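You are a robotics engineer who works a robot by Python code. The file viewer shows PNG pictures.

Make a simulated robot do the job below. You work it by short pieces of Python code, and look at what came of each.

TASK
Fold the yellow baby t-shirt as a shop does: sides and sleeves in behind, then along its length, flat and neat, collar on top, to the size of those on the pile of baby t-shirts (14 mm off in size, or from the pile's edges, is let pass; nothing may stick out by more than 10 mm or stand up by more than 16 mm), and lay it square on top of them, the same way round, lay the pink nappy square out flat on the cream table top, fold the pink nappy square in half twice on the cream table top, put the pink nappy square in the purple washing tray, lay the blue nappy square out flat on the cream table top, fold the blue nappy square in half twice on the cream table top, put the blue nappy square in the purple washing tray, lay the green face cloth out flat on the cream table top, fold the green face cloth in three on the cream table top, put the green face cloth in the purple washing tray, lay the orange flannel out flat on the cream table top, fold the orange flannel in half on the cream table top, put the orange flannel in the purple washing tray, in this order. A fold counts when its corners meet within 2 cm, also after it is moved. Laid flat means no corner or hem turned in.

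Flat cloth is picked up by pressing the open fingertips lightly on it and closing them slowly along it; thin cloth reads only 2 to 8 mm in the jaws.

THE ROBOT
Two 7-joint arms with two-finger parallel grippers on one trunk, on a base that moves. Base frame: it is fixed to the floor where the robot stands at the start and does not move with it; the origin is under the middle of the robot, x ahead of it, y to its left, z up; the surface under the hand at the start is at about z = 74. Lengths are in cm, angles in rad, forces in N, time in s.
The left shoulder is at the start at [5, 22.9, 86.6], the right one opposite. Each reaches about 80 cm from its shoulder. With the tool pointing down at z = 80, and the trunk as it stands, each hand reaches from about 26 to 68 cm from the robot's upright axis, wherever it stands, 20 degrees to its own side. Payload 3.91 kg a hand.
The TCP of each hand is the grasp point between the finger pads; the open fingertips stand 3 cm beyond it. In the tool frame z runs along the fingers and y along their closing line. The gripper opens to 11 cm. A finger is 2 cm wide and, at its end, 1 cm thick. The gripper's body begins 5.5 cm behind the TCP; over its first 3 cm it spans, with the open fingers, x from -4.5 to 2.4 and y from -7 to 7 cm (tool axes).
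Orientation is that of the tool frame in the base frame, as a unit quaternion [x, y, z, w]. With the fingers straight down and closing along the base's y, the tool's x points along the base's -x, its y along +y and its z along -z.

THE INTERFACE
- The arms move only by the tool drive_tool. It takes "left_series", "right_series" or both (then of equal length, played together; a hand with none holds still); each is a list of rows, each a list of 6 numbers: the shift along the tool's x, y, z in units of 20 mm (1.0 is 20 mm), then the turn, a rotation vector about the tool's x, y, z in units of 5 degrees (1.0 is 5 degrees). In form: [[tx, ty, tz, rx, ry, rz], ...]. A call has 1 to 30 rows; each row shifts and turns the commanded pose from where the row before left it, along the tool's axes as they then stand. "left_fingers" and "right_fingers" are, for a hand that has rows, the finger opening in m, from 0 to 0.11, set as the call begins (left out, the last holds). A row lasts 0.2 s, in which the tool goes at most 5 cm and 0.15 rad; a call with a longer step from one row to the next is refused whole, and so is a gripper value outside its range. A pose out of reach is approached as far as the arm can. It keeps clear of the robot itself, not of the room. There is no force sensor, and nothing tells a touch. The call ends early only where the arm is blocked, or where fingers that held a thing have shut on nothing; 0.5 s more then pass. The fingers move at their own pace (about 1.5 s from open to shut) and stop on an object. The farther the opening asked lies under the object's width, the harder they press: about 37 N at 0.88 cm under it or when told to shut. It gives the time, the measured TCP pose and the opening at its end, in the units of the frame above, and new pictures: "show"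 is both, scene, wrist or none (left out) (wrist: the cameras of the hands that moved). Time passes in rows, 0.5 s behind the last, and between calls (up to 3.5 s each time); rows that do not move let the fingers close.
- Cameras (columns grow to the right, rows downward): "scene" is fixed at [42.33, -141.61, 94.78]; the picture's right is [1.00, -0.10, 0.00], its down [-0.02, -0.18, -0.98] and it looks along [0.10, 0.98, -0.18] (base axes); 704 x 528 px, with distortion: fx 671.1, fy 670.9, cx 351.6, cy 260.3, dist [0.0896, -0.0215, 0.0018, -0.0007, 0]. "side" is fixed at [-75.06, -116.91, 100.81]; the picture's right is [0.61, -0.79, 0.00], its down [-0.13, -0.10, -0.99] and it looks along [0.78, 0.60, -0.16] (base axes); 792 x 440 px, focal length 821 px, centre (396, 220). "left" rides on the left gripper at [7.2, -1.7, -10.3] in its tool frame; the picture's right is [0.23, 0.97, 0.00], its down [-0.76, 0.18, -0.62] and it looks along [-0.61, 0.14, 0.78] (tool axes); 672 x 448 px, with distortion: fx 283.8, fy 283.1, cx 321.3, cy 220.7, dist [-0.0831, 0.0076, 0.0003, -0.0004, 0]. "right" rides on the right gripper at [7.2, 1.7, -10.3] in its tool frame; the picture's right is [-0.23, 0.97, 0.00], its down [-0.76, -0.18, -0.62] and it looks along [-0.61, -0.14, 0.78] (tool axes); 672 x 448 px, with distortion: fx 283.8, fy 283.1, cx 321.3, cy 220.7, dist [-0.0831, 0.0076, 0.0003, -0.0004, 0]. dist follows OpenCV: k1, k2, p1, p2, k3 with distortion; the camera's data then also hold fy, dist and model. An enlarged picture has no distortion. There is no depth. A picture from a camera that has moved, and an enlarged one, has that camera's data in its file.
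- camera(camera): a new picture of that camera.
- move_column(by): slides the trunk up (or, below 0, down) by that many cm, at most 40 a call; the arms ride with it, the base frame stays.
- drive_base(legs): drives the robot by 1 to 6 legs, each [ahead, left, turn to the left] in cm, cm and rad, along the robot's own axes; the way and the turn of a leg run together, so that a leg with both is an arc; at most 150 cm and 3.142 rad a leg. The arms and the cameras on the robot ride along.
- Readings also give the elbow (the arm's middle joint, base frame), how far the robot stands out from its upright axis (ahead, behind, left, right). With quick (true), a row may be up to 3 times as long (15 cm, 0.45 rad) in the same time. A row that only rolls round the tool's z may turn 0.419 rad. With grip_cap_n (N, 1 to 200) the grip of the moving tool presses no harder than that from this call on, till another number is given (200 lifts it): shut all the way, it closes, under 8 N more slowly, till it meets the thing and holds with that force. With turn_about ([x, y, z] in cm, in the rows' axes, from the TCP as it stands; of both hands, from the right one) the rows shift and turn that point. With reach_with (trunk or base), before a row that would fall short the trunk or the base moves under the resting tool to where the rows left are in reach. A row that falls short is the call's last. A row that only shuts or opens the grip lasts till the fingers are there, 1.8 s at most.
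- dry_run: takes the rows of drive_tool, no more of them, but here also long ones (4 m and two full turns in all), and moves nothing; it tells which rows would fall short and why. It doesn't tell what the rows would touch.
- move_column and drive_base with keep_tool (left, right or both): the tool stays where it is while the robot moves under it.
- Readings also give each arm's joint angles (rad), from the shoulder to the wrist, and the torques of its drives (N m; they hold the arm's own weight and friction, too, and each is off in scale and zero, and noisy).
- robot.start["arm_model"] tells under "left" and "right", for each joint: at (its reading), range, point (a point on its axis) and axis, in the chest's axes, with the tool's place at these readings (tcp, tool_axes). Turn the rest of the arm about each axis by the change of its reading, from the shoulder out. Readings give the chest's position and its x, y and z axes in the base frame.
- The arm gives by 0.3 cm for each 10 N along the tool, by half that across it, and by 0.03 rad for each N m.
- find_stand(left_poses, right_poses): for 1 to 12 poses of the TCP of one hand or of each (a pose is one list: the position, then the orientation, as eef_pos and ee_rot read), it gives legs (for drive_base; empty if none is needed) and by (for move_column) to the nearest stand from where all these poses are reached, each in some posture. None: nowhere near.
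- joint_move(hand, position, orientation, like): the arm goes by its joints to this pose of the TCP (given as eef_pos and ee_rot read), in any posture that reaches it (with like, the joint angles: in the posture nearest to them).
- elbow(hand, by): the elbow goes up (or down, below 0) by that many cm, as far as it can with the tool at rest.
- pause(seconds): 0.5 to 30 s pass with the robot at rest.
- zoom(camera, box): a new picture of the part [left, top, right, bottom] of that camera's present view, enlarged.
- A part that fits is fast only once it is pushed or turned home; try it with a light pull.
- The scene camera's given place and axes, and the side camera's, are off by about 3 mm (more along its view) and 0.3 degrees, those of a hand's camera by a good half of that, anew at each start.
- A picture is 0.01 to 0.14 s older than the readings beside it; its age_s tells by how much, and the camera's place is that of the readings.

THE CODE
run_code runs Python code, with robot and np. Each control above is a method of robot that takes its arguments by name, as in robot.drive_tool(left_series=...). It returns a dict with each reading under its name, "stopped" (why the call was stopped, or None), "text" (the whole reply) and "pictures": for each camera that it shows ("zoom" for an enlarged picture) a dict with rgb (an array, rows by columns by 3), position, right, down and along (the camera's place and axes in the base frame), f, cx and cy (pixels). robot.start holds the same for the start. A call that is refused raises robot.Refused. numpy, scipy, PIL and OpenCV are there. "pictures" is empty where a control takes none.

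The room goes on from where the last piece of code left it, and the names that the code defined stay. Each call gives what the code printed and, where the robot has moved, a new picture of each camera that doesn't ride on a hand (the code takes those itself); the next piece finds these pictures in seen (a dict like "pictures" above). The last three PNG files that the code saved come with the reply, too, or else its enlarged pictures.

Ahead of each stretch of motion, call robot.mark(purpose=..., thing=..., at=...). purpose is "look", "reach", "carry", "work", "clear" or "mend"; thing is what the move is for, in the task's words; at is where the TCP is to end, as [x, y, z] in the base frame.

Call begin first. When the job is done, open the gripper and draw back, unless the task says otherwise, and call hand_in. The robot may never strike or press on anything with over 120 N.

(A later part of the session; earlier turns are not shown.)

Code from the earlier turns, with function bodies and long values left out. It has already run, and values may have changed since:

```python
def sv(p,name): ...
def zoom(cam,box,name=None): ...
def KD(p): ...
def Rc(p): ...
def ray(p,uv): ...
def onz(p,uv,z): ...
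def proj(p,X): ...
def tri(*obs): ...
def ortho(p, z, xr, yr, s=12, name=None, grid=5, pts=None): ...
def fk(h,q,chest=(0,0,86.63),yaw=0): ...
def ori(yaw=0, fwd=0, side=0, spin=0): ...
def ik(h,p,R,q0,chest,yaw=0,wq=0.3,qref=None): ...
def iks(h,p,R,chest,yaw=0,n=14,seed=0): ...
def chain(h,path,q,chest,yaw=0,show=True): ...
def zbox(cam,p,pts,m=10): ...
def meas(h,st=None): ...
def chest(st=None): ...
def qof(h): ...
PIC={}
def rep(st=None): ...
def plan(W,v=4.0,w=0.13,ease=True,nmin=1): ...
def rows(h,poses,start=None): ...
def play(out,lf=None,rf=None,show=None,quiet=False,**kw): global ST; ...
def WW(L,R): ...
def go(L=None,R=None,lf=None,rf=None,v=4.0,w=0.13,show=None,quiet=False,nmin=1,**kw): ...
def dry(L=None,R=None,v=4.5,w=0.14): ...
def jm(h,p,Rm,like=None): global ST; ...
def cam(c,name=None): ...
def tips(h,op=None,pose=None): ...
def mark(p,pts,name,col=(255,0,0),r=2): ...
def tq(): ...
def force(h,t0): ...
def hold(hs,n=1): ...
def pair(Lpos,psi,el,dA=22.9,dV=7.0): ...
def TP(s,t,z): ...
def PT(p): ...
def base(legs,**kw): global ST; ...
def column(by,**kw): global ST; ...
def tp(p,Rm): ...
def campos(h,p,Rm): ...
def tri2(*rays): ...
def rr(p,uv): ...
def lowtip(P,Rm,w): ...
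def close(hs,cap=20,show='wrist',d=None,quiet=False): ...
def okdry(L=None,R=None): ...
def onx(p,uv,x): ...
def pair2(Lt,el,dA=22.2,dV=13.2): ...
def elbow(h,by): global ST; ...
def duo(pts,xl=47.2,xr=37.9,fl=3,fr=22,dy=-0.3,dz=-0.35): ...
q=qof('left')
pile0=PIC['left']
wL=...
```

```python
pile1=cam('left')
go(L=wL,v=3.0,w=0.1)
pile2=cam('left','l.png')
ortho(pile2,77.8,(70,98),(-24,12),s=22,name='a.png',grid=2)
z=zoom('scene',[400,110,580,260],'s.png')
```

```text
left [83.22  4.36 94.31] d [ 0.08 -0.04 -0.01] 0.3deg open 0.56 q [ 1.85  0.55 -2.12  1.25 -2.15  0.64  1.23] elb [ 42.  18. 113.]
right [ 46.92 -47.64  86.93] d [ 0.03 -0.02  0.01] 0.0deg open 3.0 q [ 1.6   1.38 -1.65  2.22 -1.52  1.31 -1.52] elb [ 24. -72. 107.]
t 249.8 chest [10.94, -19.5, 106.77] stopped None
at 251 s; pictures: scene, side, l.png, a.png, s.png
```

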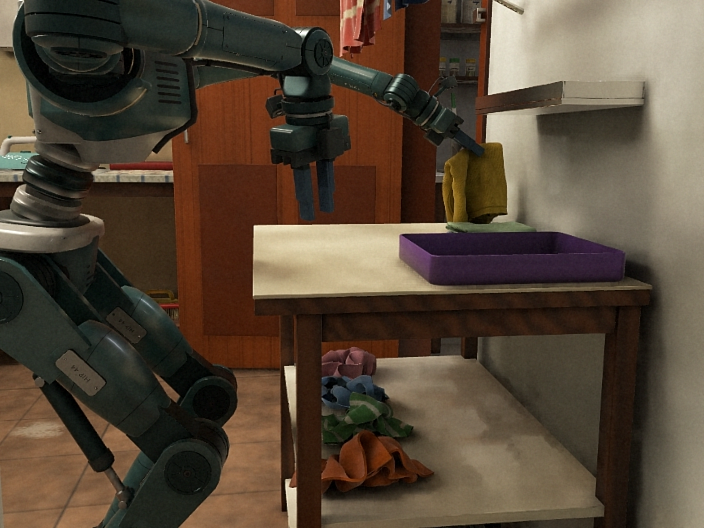

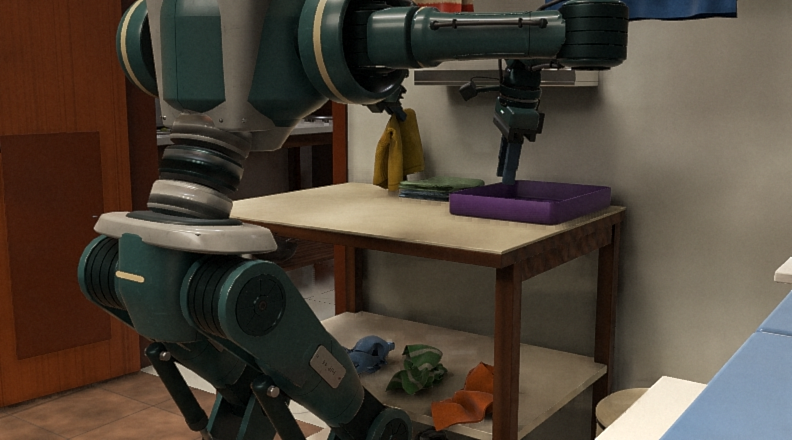

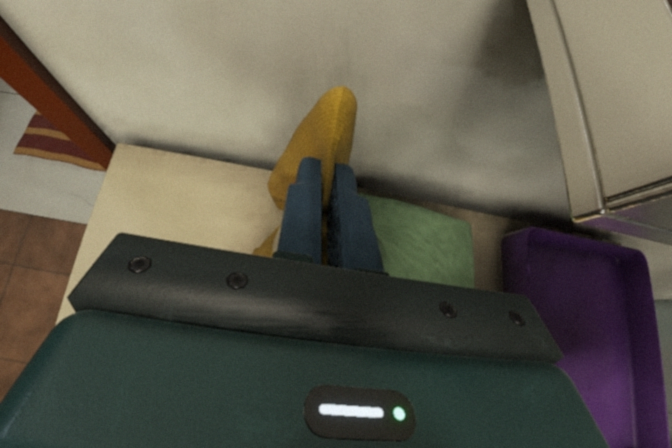

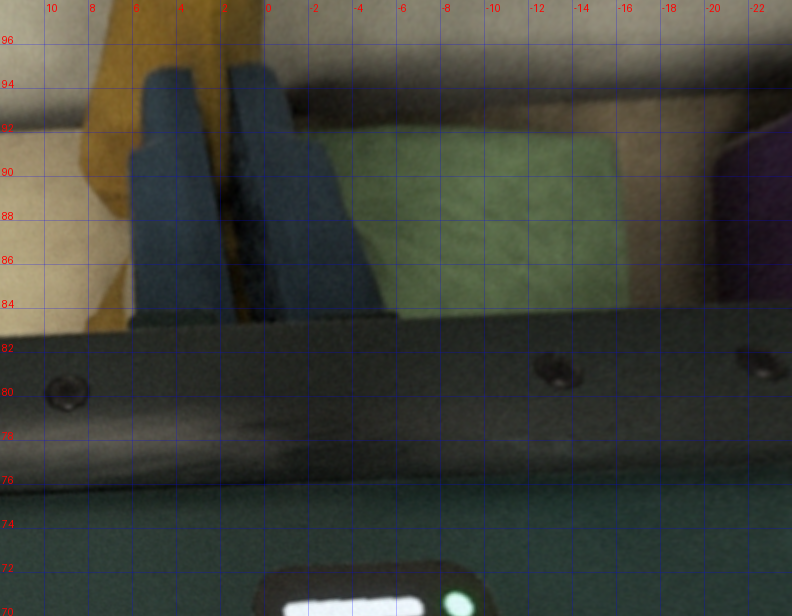

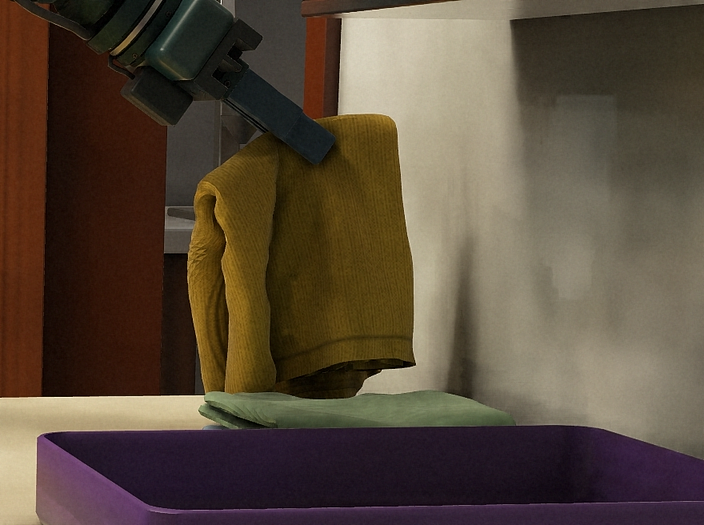

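```python
ortho(pile1,77.8,(70,98),(-24,12),s=22,name='a.png',grid=2)
ortho(pile0,77.8,(70,98),(-24,12),s=22,name='b.png',grid=2)
z=zoom('scene',[440,125,500,170])
mark(z,tips('left'),'c.png',r=3)
print(pile1['position'],pile2['position'])
```

```text
[ 54.44  -9.32 105.54] [ 78.8    5.91 106.12]
at 251 s; pictures: a.png, b.png, c.png
```

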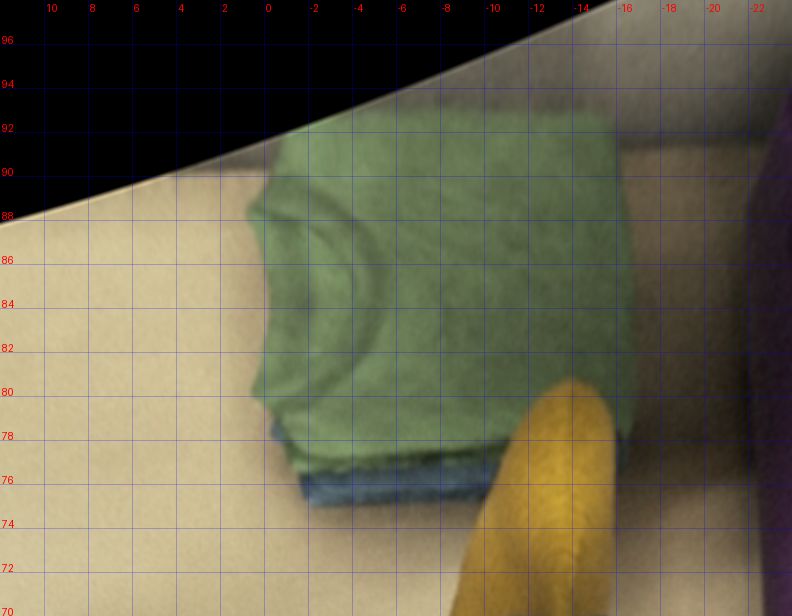

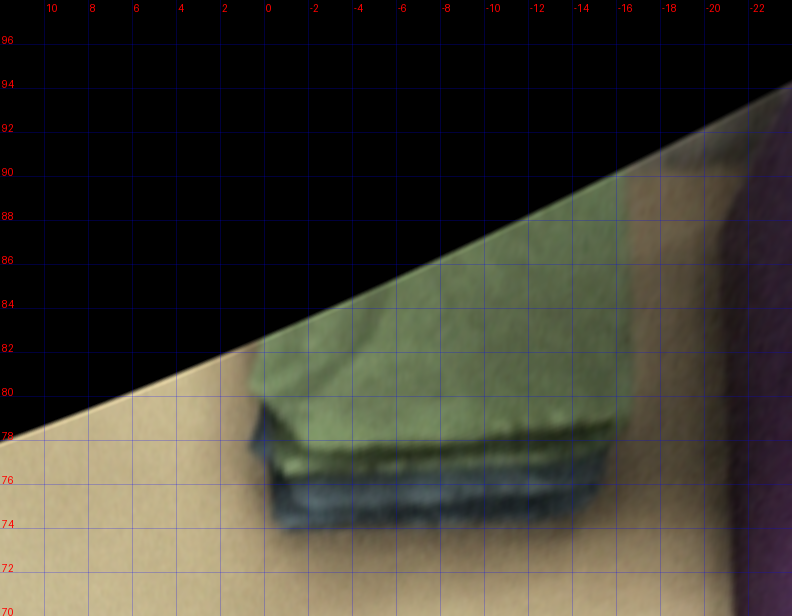

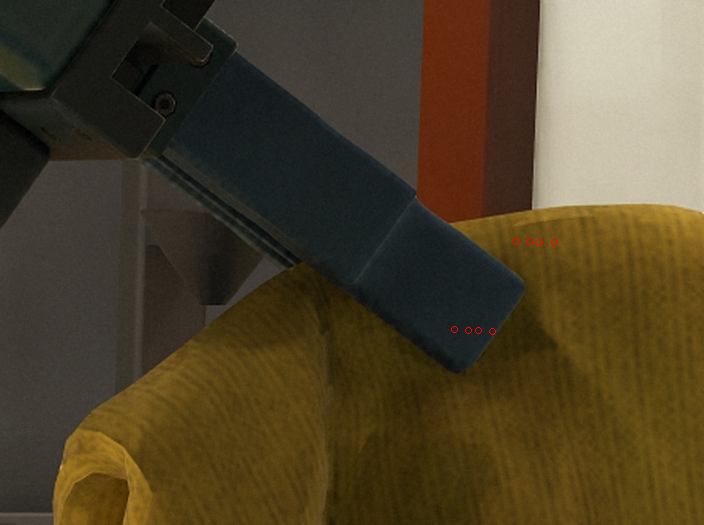

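```python
O=lambda s,f=55,y=2.4: ori(yaw=y,spin=180,fwd=f,side=s)
wL=[tp((85.7,1.5,92.0),O(3,56)),tp((85.8,-1.5,90.0),O(7,57)),tp((86.0,-5.5,86.8),O(12,57)),tp((86.1,-8.5,84.6),O(16,57))]
if okdry(L=wL):
    robot.mark(purpose='carry',thing='yellow baby t-shirt',at=list(tp((86.4,-14,80.3),O(25))[0]))
    go(L=wL,v=1.4,w=0.1)
    pl=cam('left','l.png'); z=zoom('scene',[420,150,560,255],'s.png'); z2=zoom('side',[370,130,500,215],'d.png')
```

```text
left [83.55 -9.08 86.22] d [-0.06 -0.02  0.05] 0.0deg open 0.56 q [ 1.66  0.11 -2.19  1.02 -2.35  0.87  1.39] elb [ 47.   5. 108.]
right [ 46.92 -47.64  86.93] d [ 0.03 -0.02  0.01] 0.0deg open 3.0 q [ 1.6   1.38 -1.65  2.22 -1.52  1.31 -1.52] elb [ 24. -72. 107.]
t 253.9 chest [10.94, -19.5, 106.77] stopped None
at 254 s; pictures: scene, side, l.png, s.png, d.png
```

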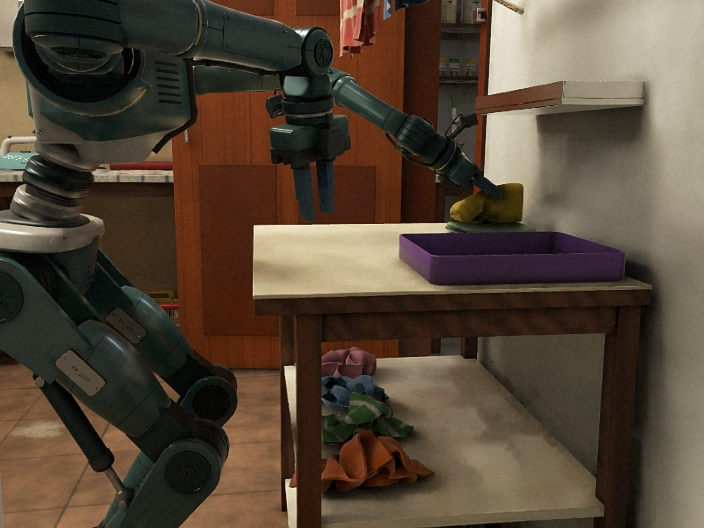

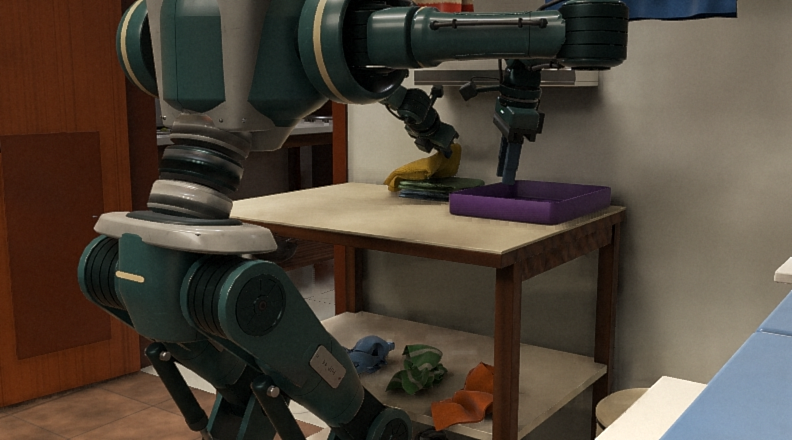

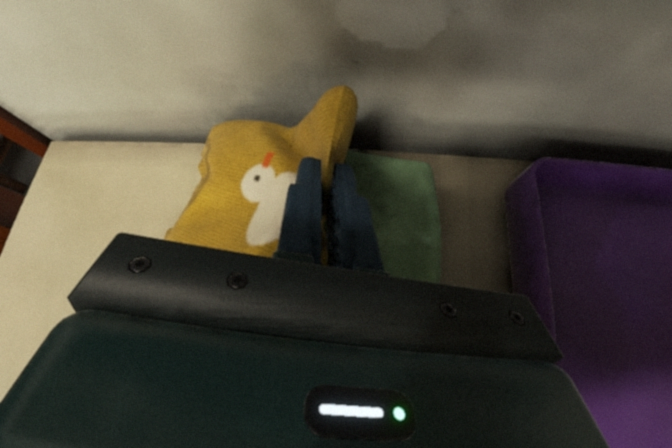

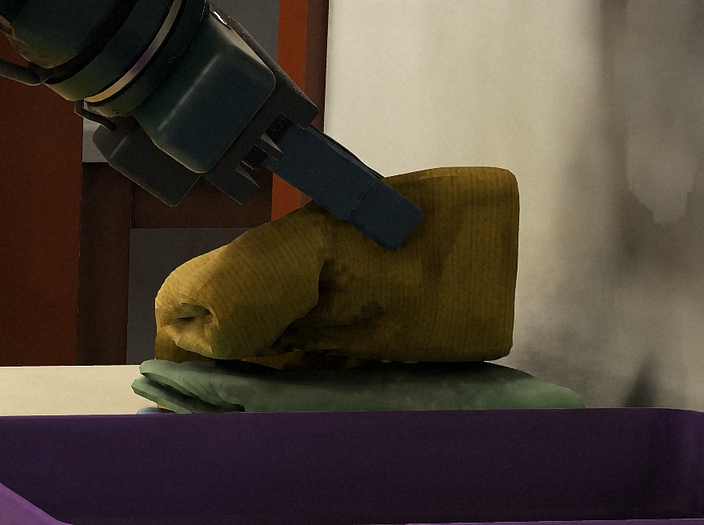

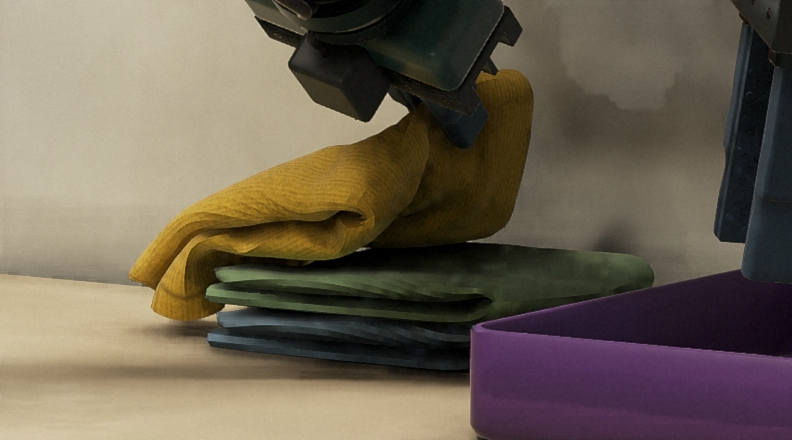

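```python
wL=[tp((86.3,-11.8,82.8),O(21,57,5)),tp((86.4,-14.2,80.9),O(26,55,7))]
if okdry(L=wL):
    go(L=wL,v=1.2,w=0.1)
    pl=cam('left','l.png'); z=zoom('scene',[420,150,560,255],'s.png'); z2=zoom('side',[370,130,500,215],'d.png')
```

```text
left [ 84.04 -15.26  82.47] d [-0.01 -0.01  0.02] 0.3deg open 0.56 q [ 1.42 -0.28 -2.18  0.37 -2.22  0.95  1.08] elb [ 45.  -7. 101.]
right [ 46.92 -47.63  86.94] d [ 0.03 -0.01  0.02] 0.0deg open 3.0 q [ 1.6   1.38 -1.65  2.22 -1.52  1.31 -1.52] elb [ 24. -72. 107.]
t 256.4 chest [10.94, -19.49, 106.77] stopped None
at 256 s; pictures: scene, side, l.png, s.png, d.png
```

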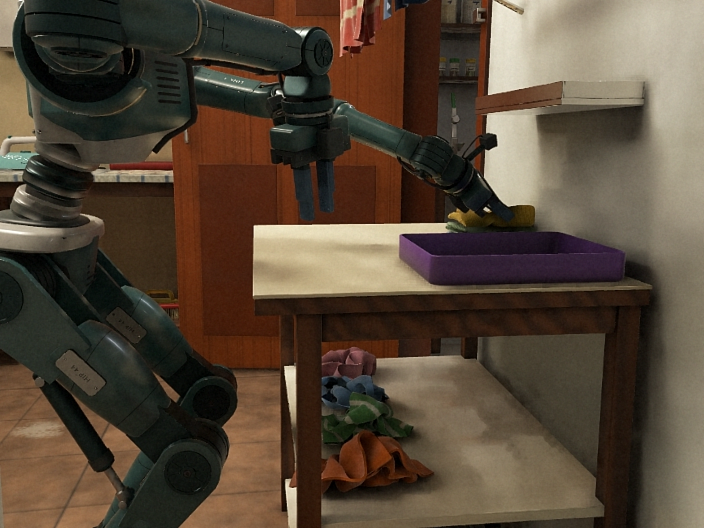

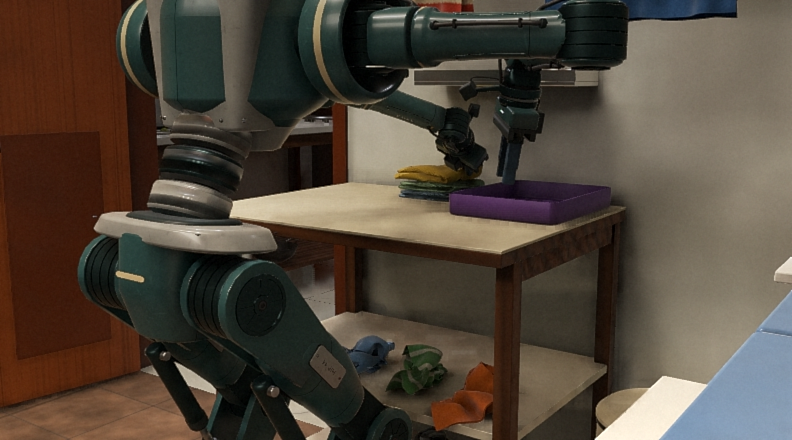

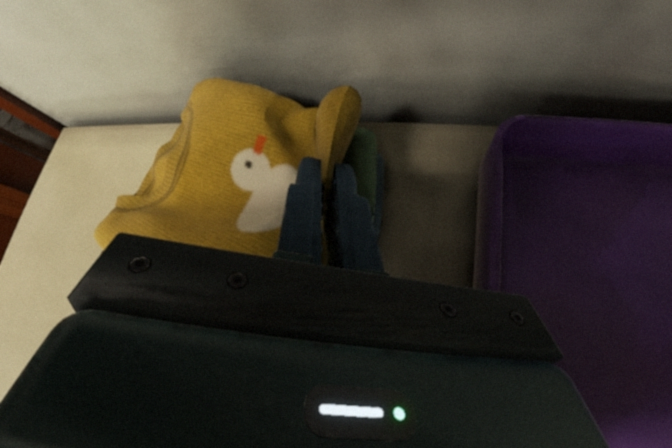

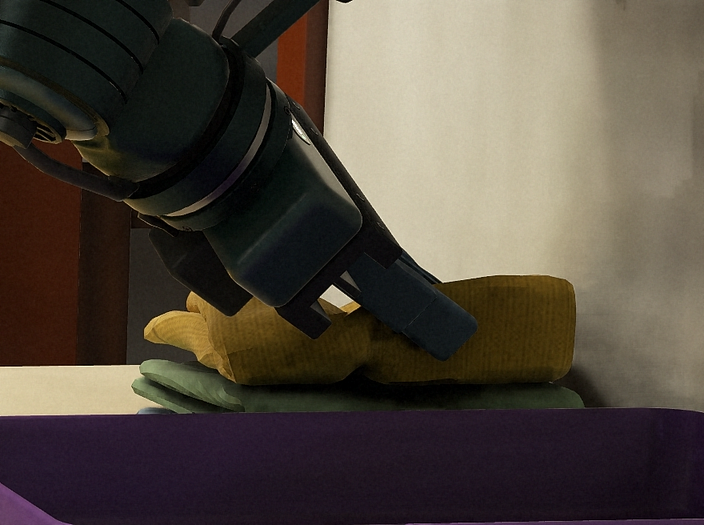

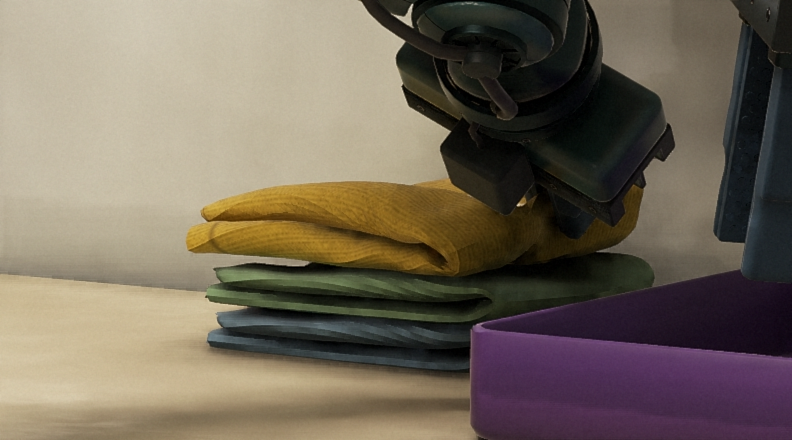

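```python
PILE=np.array([[77.3,-1.5],[79.7,0.5],[87.9,0.7],[91.8,-1.2],[92.2,-16.0],[85,-16.7],[78.0,-16.6]])
ortho(pl,80.8,(72,98),(-22,8),s=26,name='a.png',grid=2,pts=PILE)
ortho(pl,78.0,(72,98),(-22,8),s=26,name='b.png',grid=2,pts=PILE)
pr=cam('right','r.png')
```

```text
at 256 s; pictures: a.png, b.png, r.png
```

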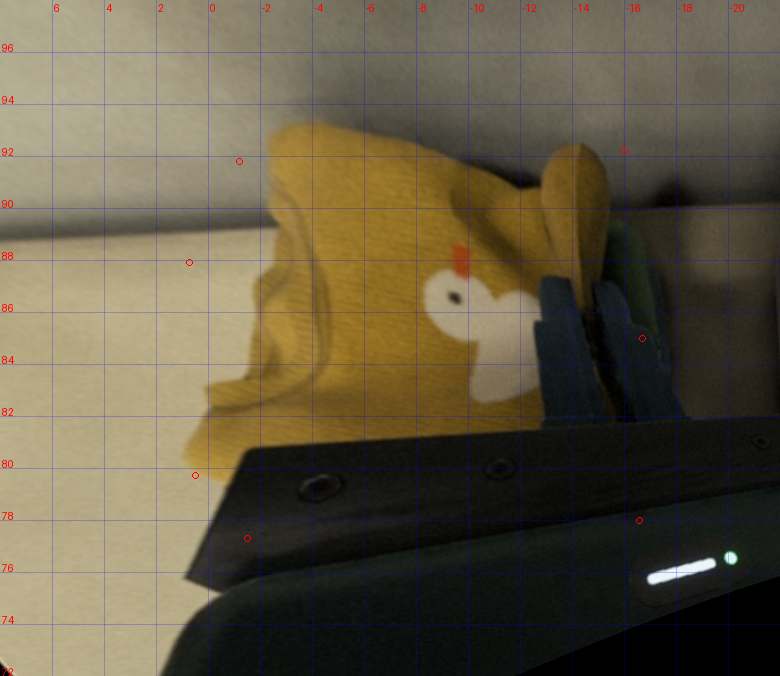

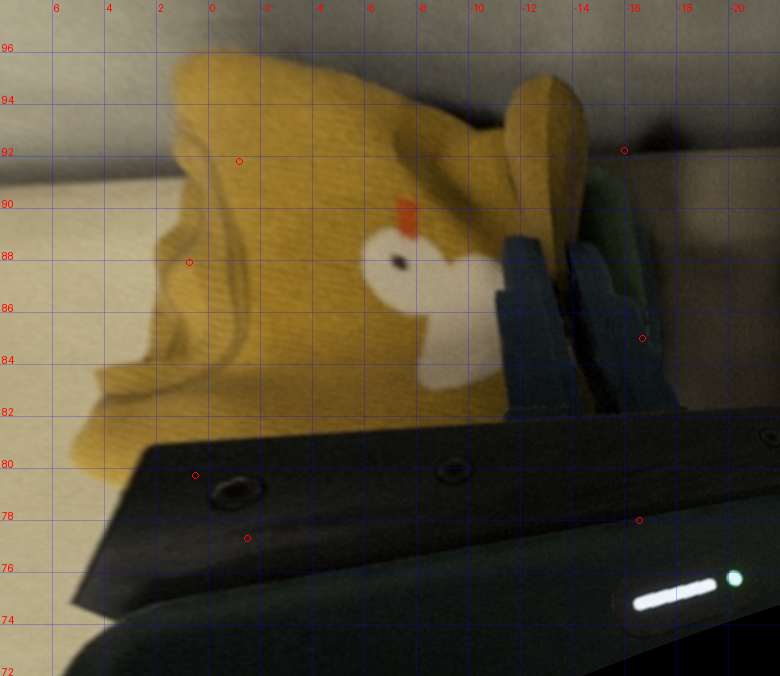

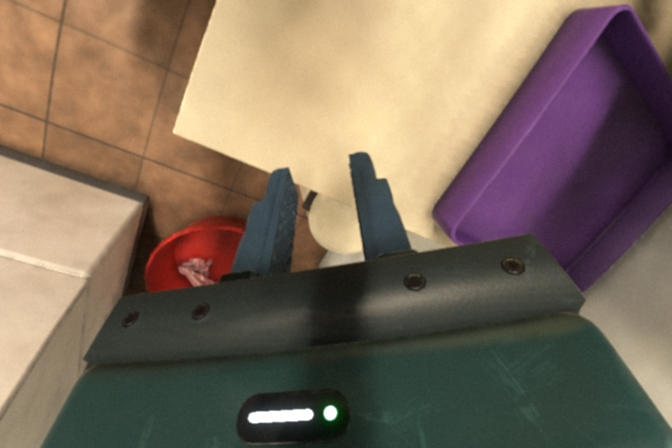

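```python
w1=[tp((86.3,-14.2,80.5),O(30,56,1))]
w2=[tp((86.0,-14.9,82.0),O(28,56,1)),tp((84.5,-15.0,84.8),O(18,54,1)),tp((80.0,-10.0,85.0),O(0,45,0))]
if okdry(L=w1+w2):
    go(L=w1,v=1.0,w=0.06,quiet=True)
    robot.mark(purpose='clear',thing='yellow baby t-shirt',at=list(w2[-1][0]))
    play(hold(['left'],2),lf=3.0,quiet=True,grip_cap_n=200)
    go(L=w2,v=[1.0,2.0,3.0],w=0.12)
    pl=cam('left','l.png'); z=zoom('scene',[420,150,560,255],'s.png'); z2=zoom('side',[370,130,500,215],'d.png')
    ortho(pl,80.6,(72,98),(-22,8),s=26,name='a.png',grid=2,pts=PILE)
```

```text
left [ 77.83 -10.    87.16] d [-0.05  0.    0.04] 0.3deg open 2.97 q [ 1.69  0.33 -1.96  1.32 -2.18  0.9   1.34] elb [ 46.  12. 109.]
right [ 46.91 -47.63  86.94] d [ 0.02 -0.01  0.02] 0.0deg open 3.0 q [ 1.6   1.39 -1.65  2.22 -1.52  1.31 -1.52] elb [ 24. -72. 107.]
t 260.6 chest [10.94, -19.48, 106.76] stopped None
at 261 s; pictures: scene, side, s.png, d.png, a.png
```

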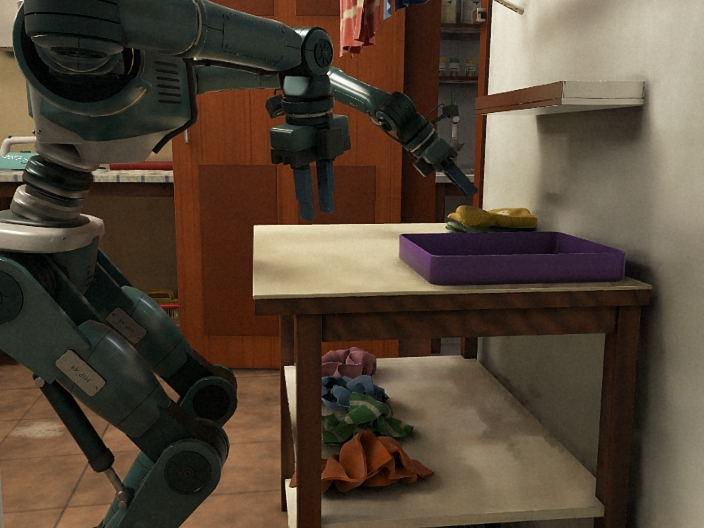

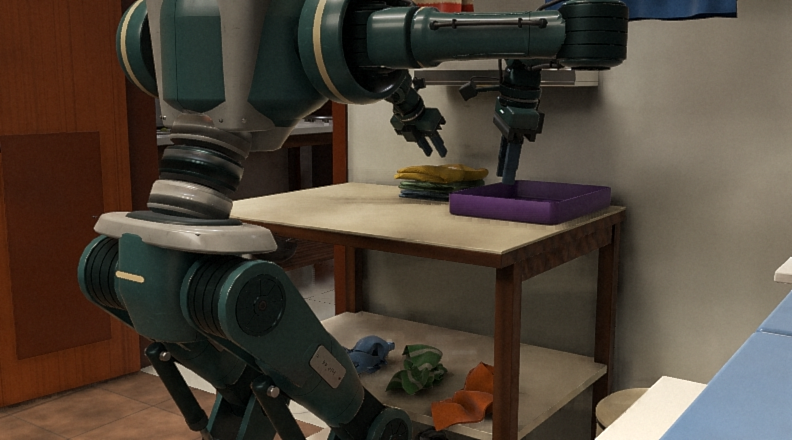

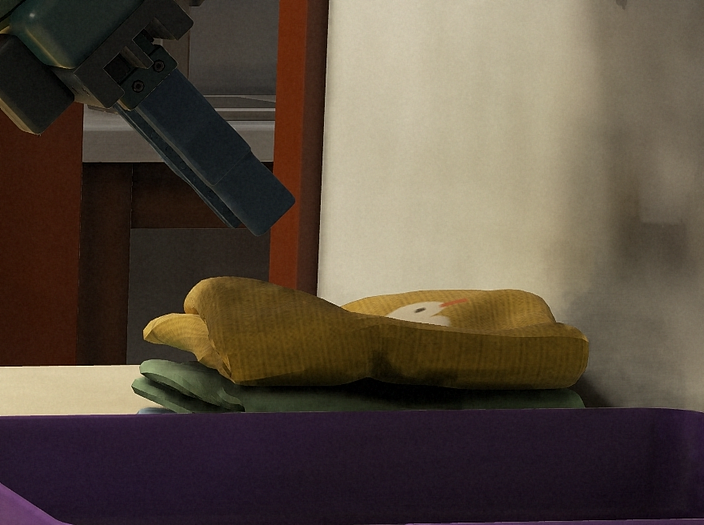

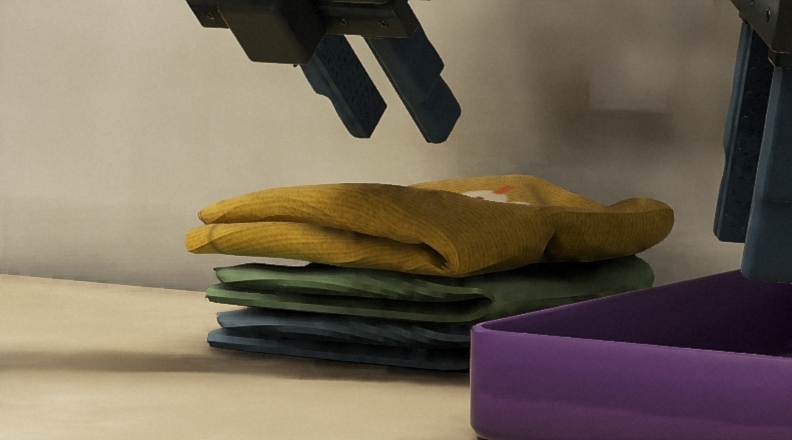

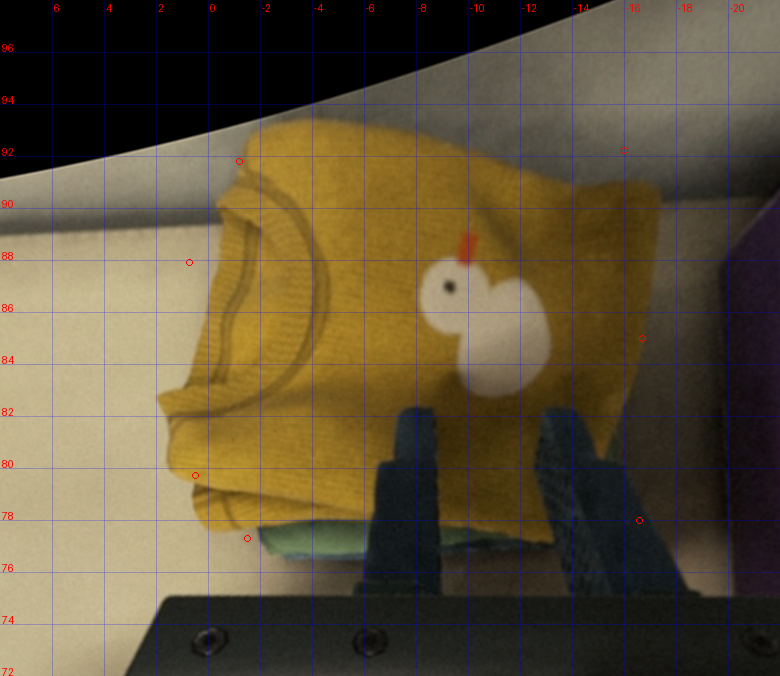

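```python
w1=[tp((81.1,-7.6,83.6),O(0,45,-8)),tp((81.2,-7.3,80.5),O(0,45,-9))]
w2=[tp((80.3,-10.2,80.5),O(0,45,2))]
if okdry(L=w1+w2):
    robot.mark(purpose='work',thing='yellow baby t-shirt',at=list(w2[-1][0]))
    go(L=w1,lf=7.5,v=[1.3,1.0],w=0.08)
    z=zoom('scene',[420,150,560,255],'s0.png')
    go(L=w2,v=0.6,w=0.04)
    pl=cam('left','l.png'); z=zoom('scene',[420,150,560,255],'s.png'); z2=zoom('side',[370,130,500,215],'d.png')
    ortho(pl,80.4,(72,98),(-22,8),s=26,name='a.png',grid=2,pts=PILE)
```

```text
left [79.14 -7.   82.65] d [ 0.04 -0.03  0.03] 0.3deg open 7.48 q [ 1.6   0.4  -2.    1.25 -2.18  0.67  1.15] elb [ 45.  14. 107.]
right [ 46.91 -47.64  86.93] d [ 0.02 -0.02  0.01] 0.0deg open 3.0 q [ 1.6   1.38 -1.65  2.22 -1.52  1.31 -1.52] elb [ 24. -72. 107.]
t 262.3 chest [10.94, -19.48, 106.82] stopped None
left [ 78.25 -10.2   82.65] d [0.07 0.07 0.03] 0.3deg open 7.48 q [ 1.58  0.29 -1.97  1.24 -2.27  0.89  1.41] elb [ 46.  10. 106.]
right [ 46.91 -47.64  86.94] d [ 0.02 -0.02  0.02] 0.0deg open 3.0 q [ 1.6   1.38 -1.65  2.22 -1.52  1.31 -1.52] elb [ 24. -72. 107.]
t 264.3 chest [10.94, -19.48, 106.82] stopped None
at 264 s; pictures: scene, side, s.png, d.png, a.png
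```

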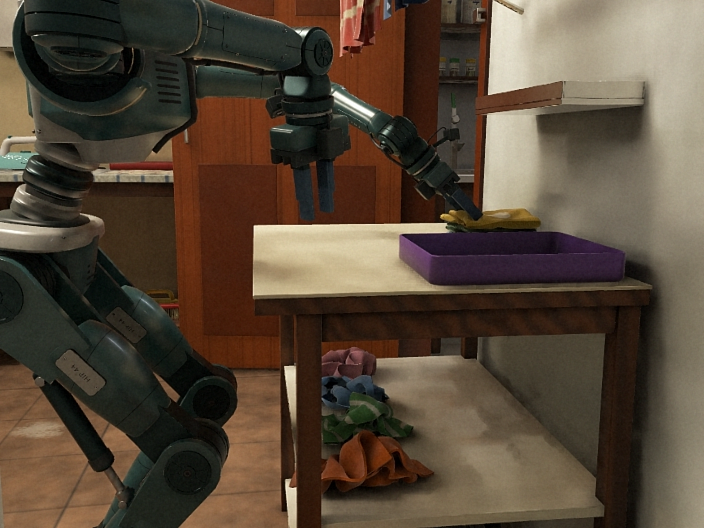

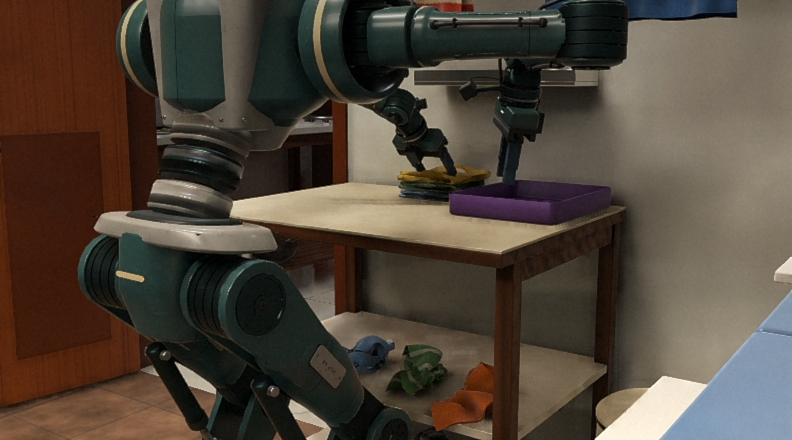

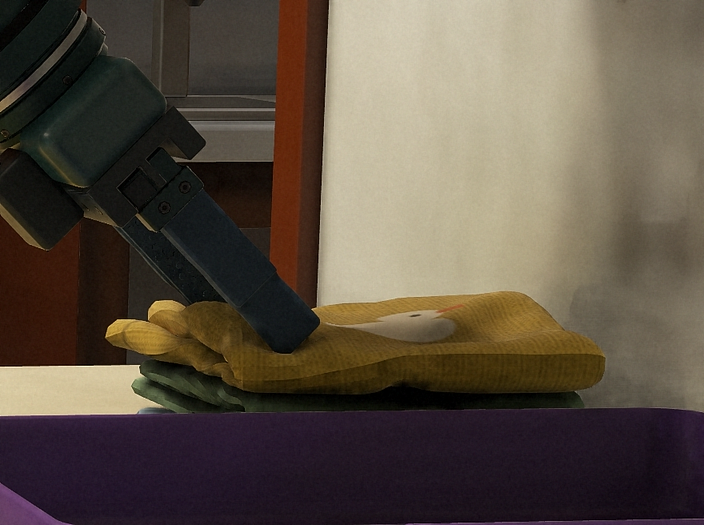

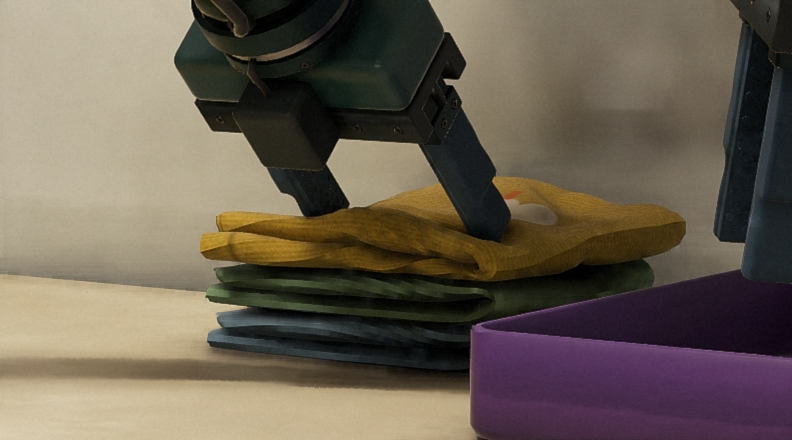

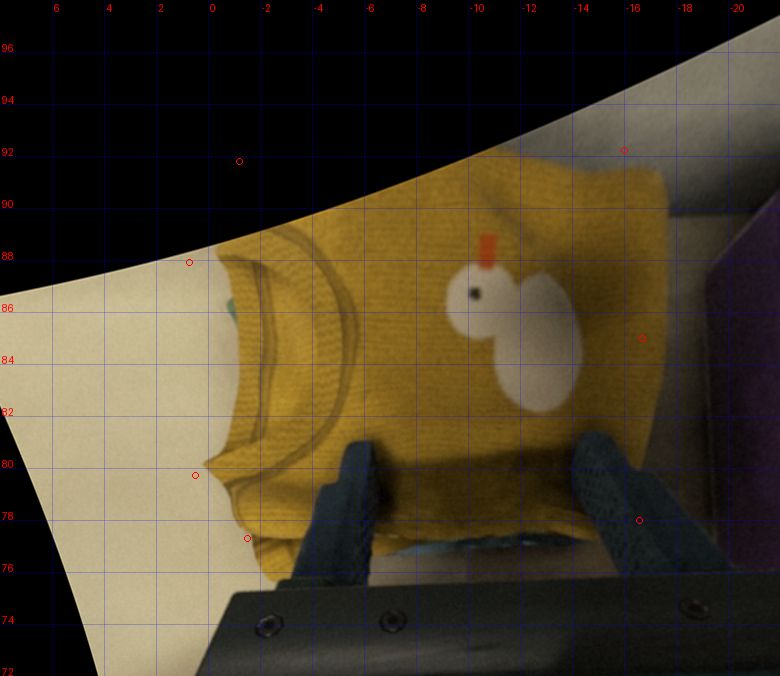

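```python
w1=[tp((80.75,-9.5,80.5),O(0,45,1))]
w2=[tp((80.7,-9.4,83.0),O(0,46,1)),tp((82.5,-8.0,86.0),O(0,52,1))]
if okdry(L=w1+w2):
    go(L=w1,v=0.4,w=0.04,quiet=True)
    robot.mark(purpose='clear',thing='yellow baby t-shirt',at=list(w2[-1][0]))
    go(L=w2,v=[1.0,2.0],w=0.08)
    pl=cam('left','l.png'); z=zoom('scene',[420,150,560,255],'s.png'); z2=zoom('side',[370,130,500,215],'d.png')
    ortho(pl,80.2,(72,98),(-22,8),s=26,name='a.png',grid=2,pts=PILE)
```

```text
left [80.2  -8.04 87.94] d [0.06 0.   0.09] 0.4deg open 7.48 q [ 1.66  0.36 -1.96  1.29 -2.34  0.85  1.42] elb [ 46.  12. 109.]
right [ 46.92 -47.64  86.93] d [ 0.03 -0.02  0.01] 0.0deg open 3.0 q [ 1.59  1.39 -1.64  2.22 -1.52  1.31 -1.52] elb [ 24. -72. 107.]
t 267.2 chest [10.95, -19.48, 106.78] stopped None
at 267 s; pictures: scene, side, s.png, d.png, a.png
```

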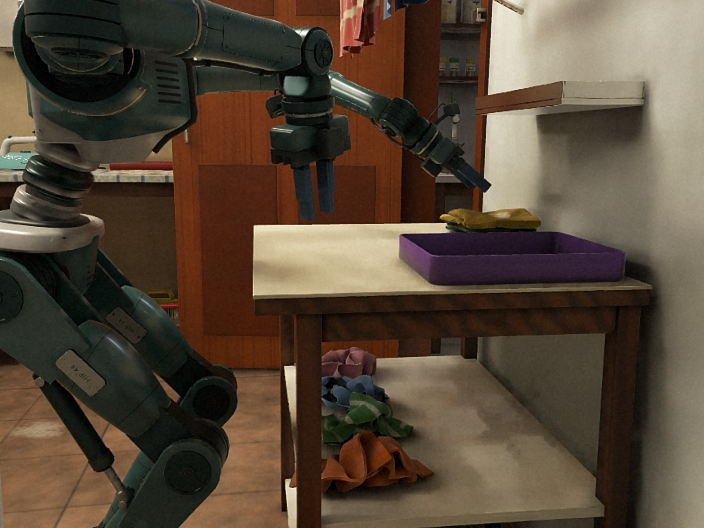

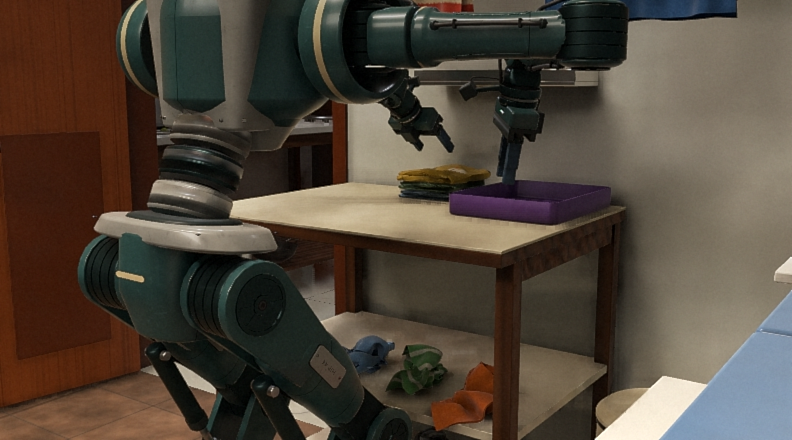

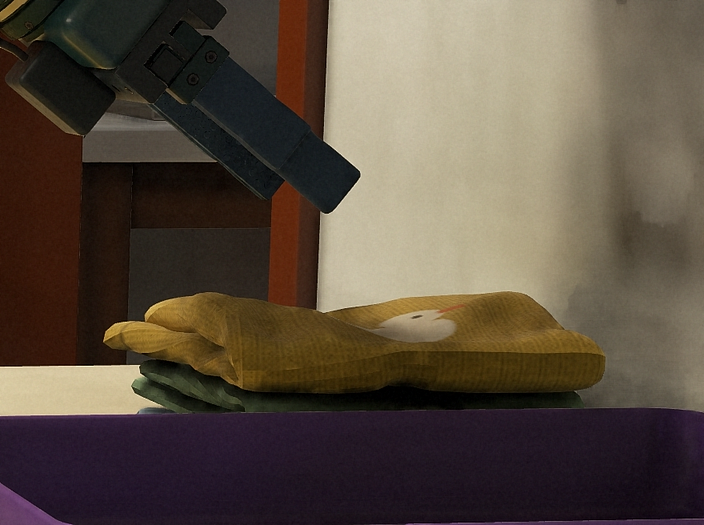

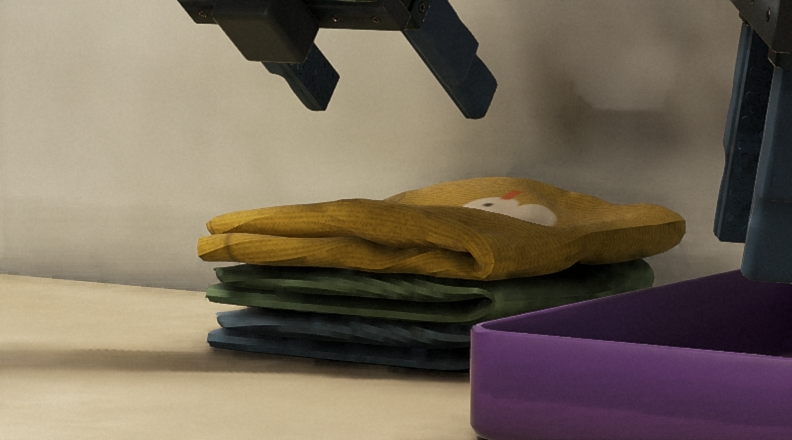

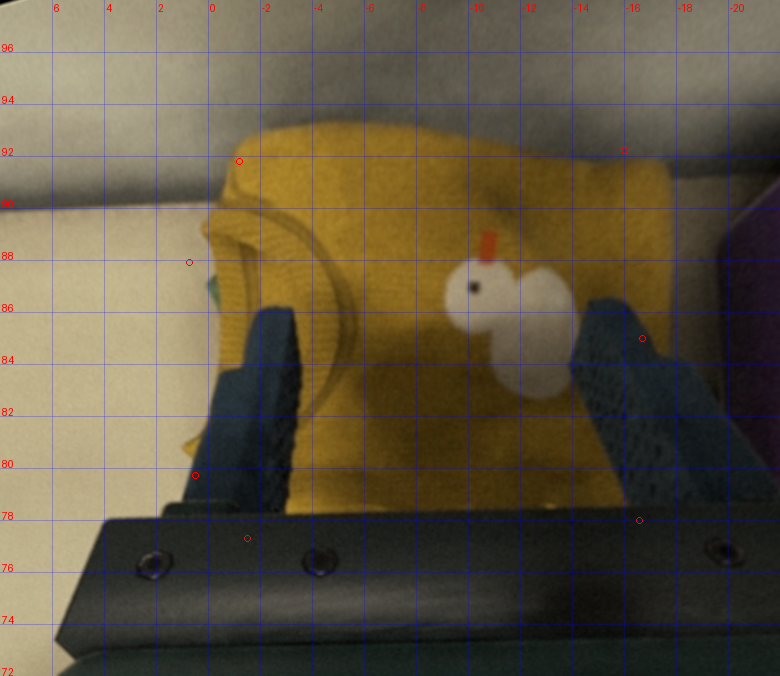

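```python
viewA=pl
sv(pl,'l.png')
zs=zoom('scene',[432,195,552,245],'s.png')
zd=zoom('side',[390,155,500,210],'d.png')
print(pl['position'])
```

```text
[76.51 -6.38 99.97]
at 267 s; pictures: l.png, s.png, d.png
```

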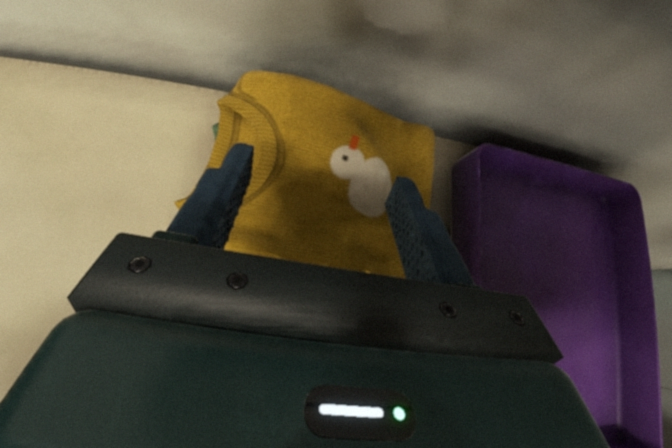

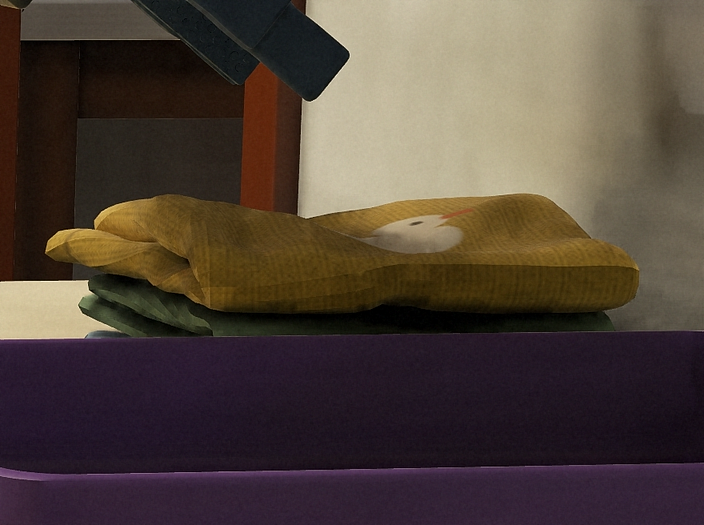

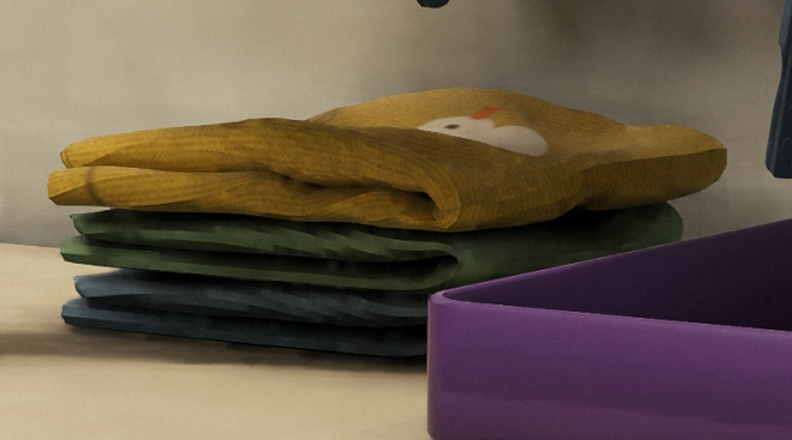

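```python
w1=[tp((80.5,1.0,86.0),O(0,45,-12)),tp((83.5,5.5,84.5),O(0,28,-40))]
res=chain('left',w1,qof('left'),chest())
for (qq,pts,p,R) in res: print('   wrist',pts[5].round(1),'cam',(p+R@np.array([7.2,-1.7,-10.3])).round(1))
if okdry(L=w1):
    robot.mark(purpose='look',thing='yellow baby t-shirt',at=list(w1[-1][0]))
    go(L=w1,lf=0,v=3,w=0.12)
    viewB=cam('left','l.png')
    ortho(viewB,79.5,(72,98),(-22,8),s=26,name='a.png',grid=2,pts=PILE)
    zB=zoom('left',zbox('left',viewB,[[74,3,78],[95,3,78],[95,-19,80],[76,-19,80]],0),'b.png')
```

```text
Traceback (most recent call last):
  File "code7", line 28, in chain
    q,e,a,pts=ik(h,np.array(p,float),R,q,chest,yaw); res.append((q,pts,np.array(p,float),R))
              ~~^^^^^^^^^^^^^^^^^^^^^^^^^^^^^^^^^^^
  File "code7", line 15, in ik
    s=least_squares(f,q0,bounds=(lo,hi),max_nfev=60)
  File "code7", line 13, in f
    a,B,_,_=fk(h,q,chest,yaw)
            ~~^^^^^^^^^^^^^^^
  File "code6", line 11, in fk
    Y=Rot.from_euler('z',yaw).as_matrix(); c=np.array(chest)
                                             ~~~~~~~~^^^^^^^
ValueError: setting an array element with a sequence. The requested array has an inhomogeneous shape after 1 dimensions. The detected shape was (2,) + inhomogeneous part.
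at 267 s; pictures: none, as the robot has not moved
```

```python
def clr(h,path):
    c,y=chest()
    res=chain(h,path,qof(h),c,y,show=False)
    for (qq,pts,p,R) in res: print(qq.round(2),'elb',pts[3].round(0),'wrist',pts[5].round(1),'cam',(p+R@np.array([7.2,-1.7 if h=='left' else 1.7,-10.3])).round(1))
clr('left',w1)
if okdry(L=w1):
    robot.mark(purpose='look',thing='yellow baby t-shirt',at=list(w1[-1][0]))
    go(L=w1,lf=0,v=3,w=0.12)
    viewB=cam('left','l.png')
    ortho(viewB,79.5,(72,98),(-22,8),s=26,name='a.png',grid=2,pts=PILE)
    zB=zoom('left',zbox('left',viewB,np.array([[74,3,78],[95,3,78],[95,-19,80],[76,-19,80]]),0),'b.png')
```

```text
[ 1.6   0.68 -1.78  1.38 -2.03  0.73  0.75] elb [ 41.  21. 107.] wrist [ 65.3   4.2 101.6] cam [ 76.6   3.6 100.5]
[ 1.48  0.36 -1.37  0.45 -1.46  1.17 -0.68] elb [ 46.  13. 104.] wrist [ 75.6  12.1 103.9] cam [84.7  6.7 99.6]
left [82.37  6.42 87.2 ] d [-0.05  0.01  0.05] 0.2deg open 0.0 q [ 1.56  0.37 -1.74  0.47 -1.11  1.09 -0.7 ] elb [ 46.  13. 106.]
right [ 46.91 -47.64  86.93] d [ 0.02 -0.02  0.01] 0.0deg open 3.0 q [ 1.58  1.38 -1.64  2.22 -1.52  1.31 -1.52] elb [ 24. -72. 107.]
t 270.0 chest [10.94, -19.48, 106.8] stopped None
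at 270 s; pictures: scene, side, l.png, a.png, b.png
```

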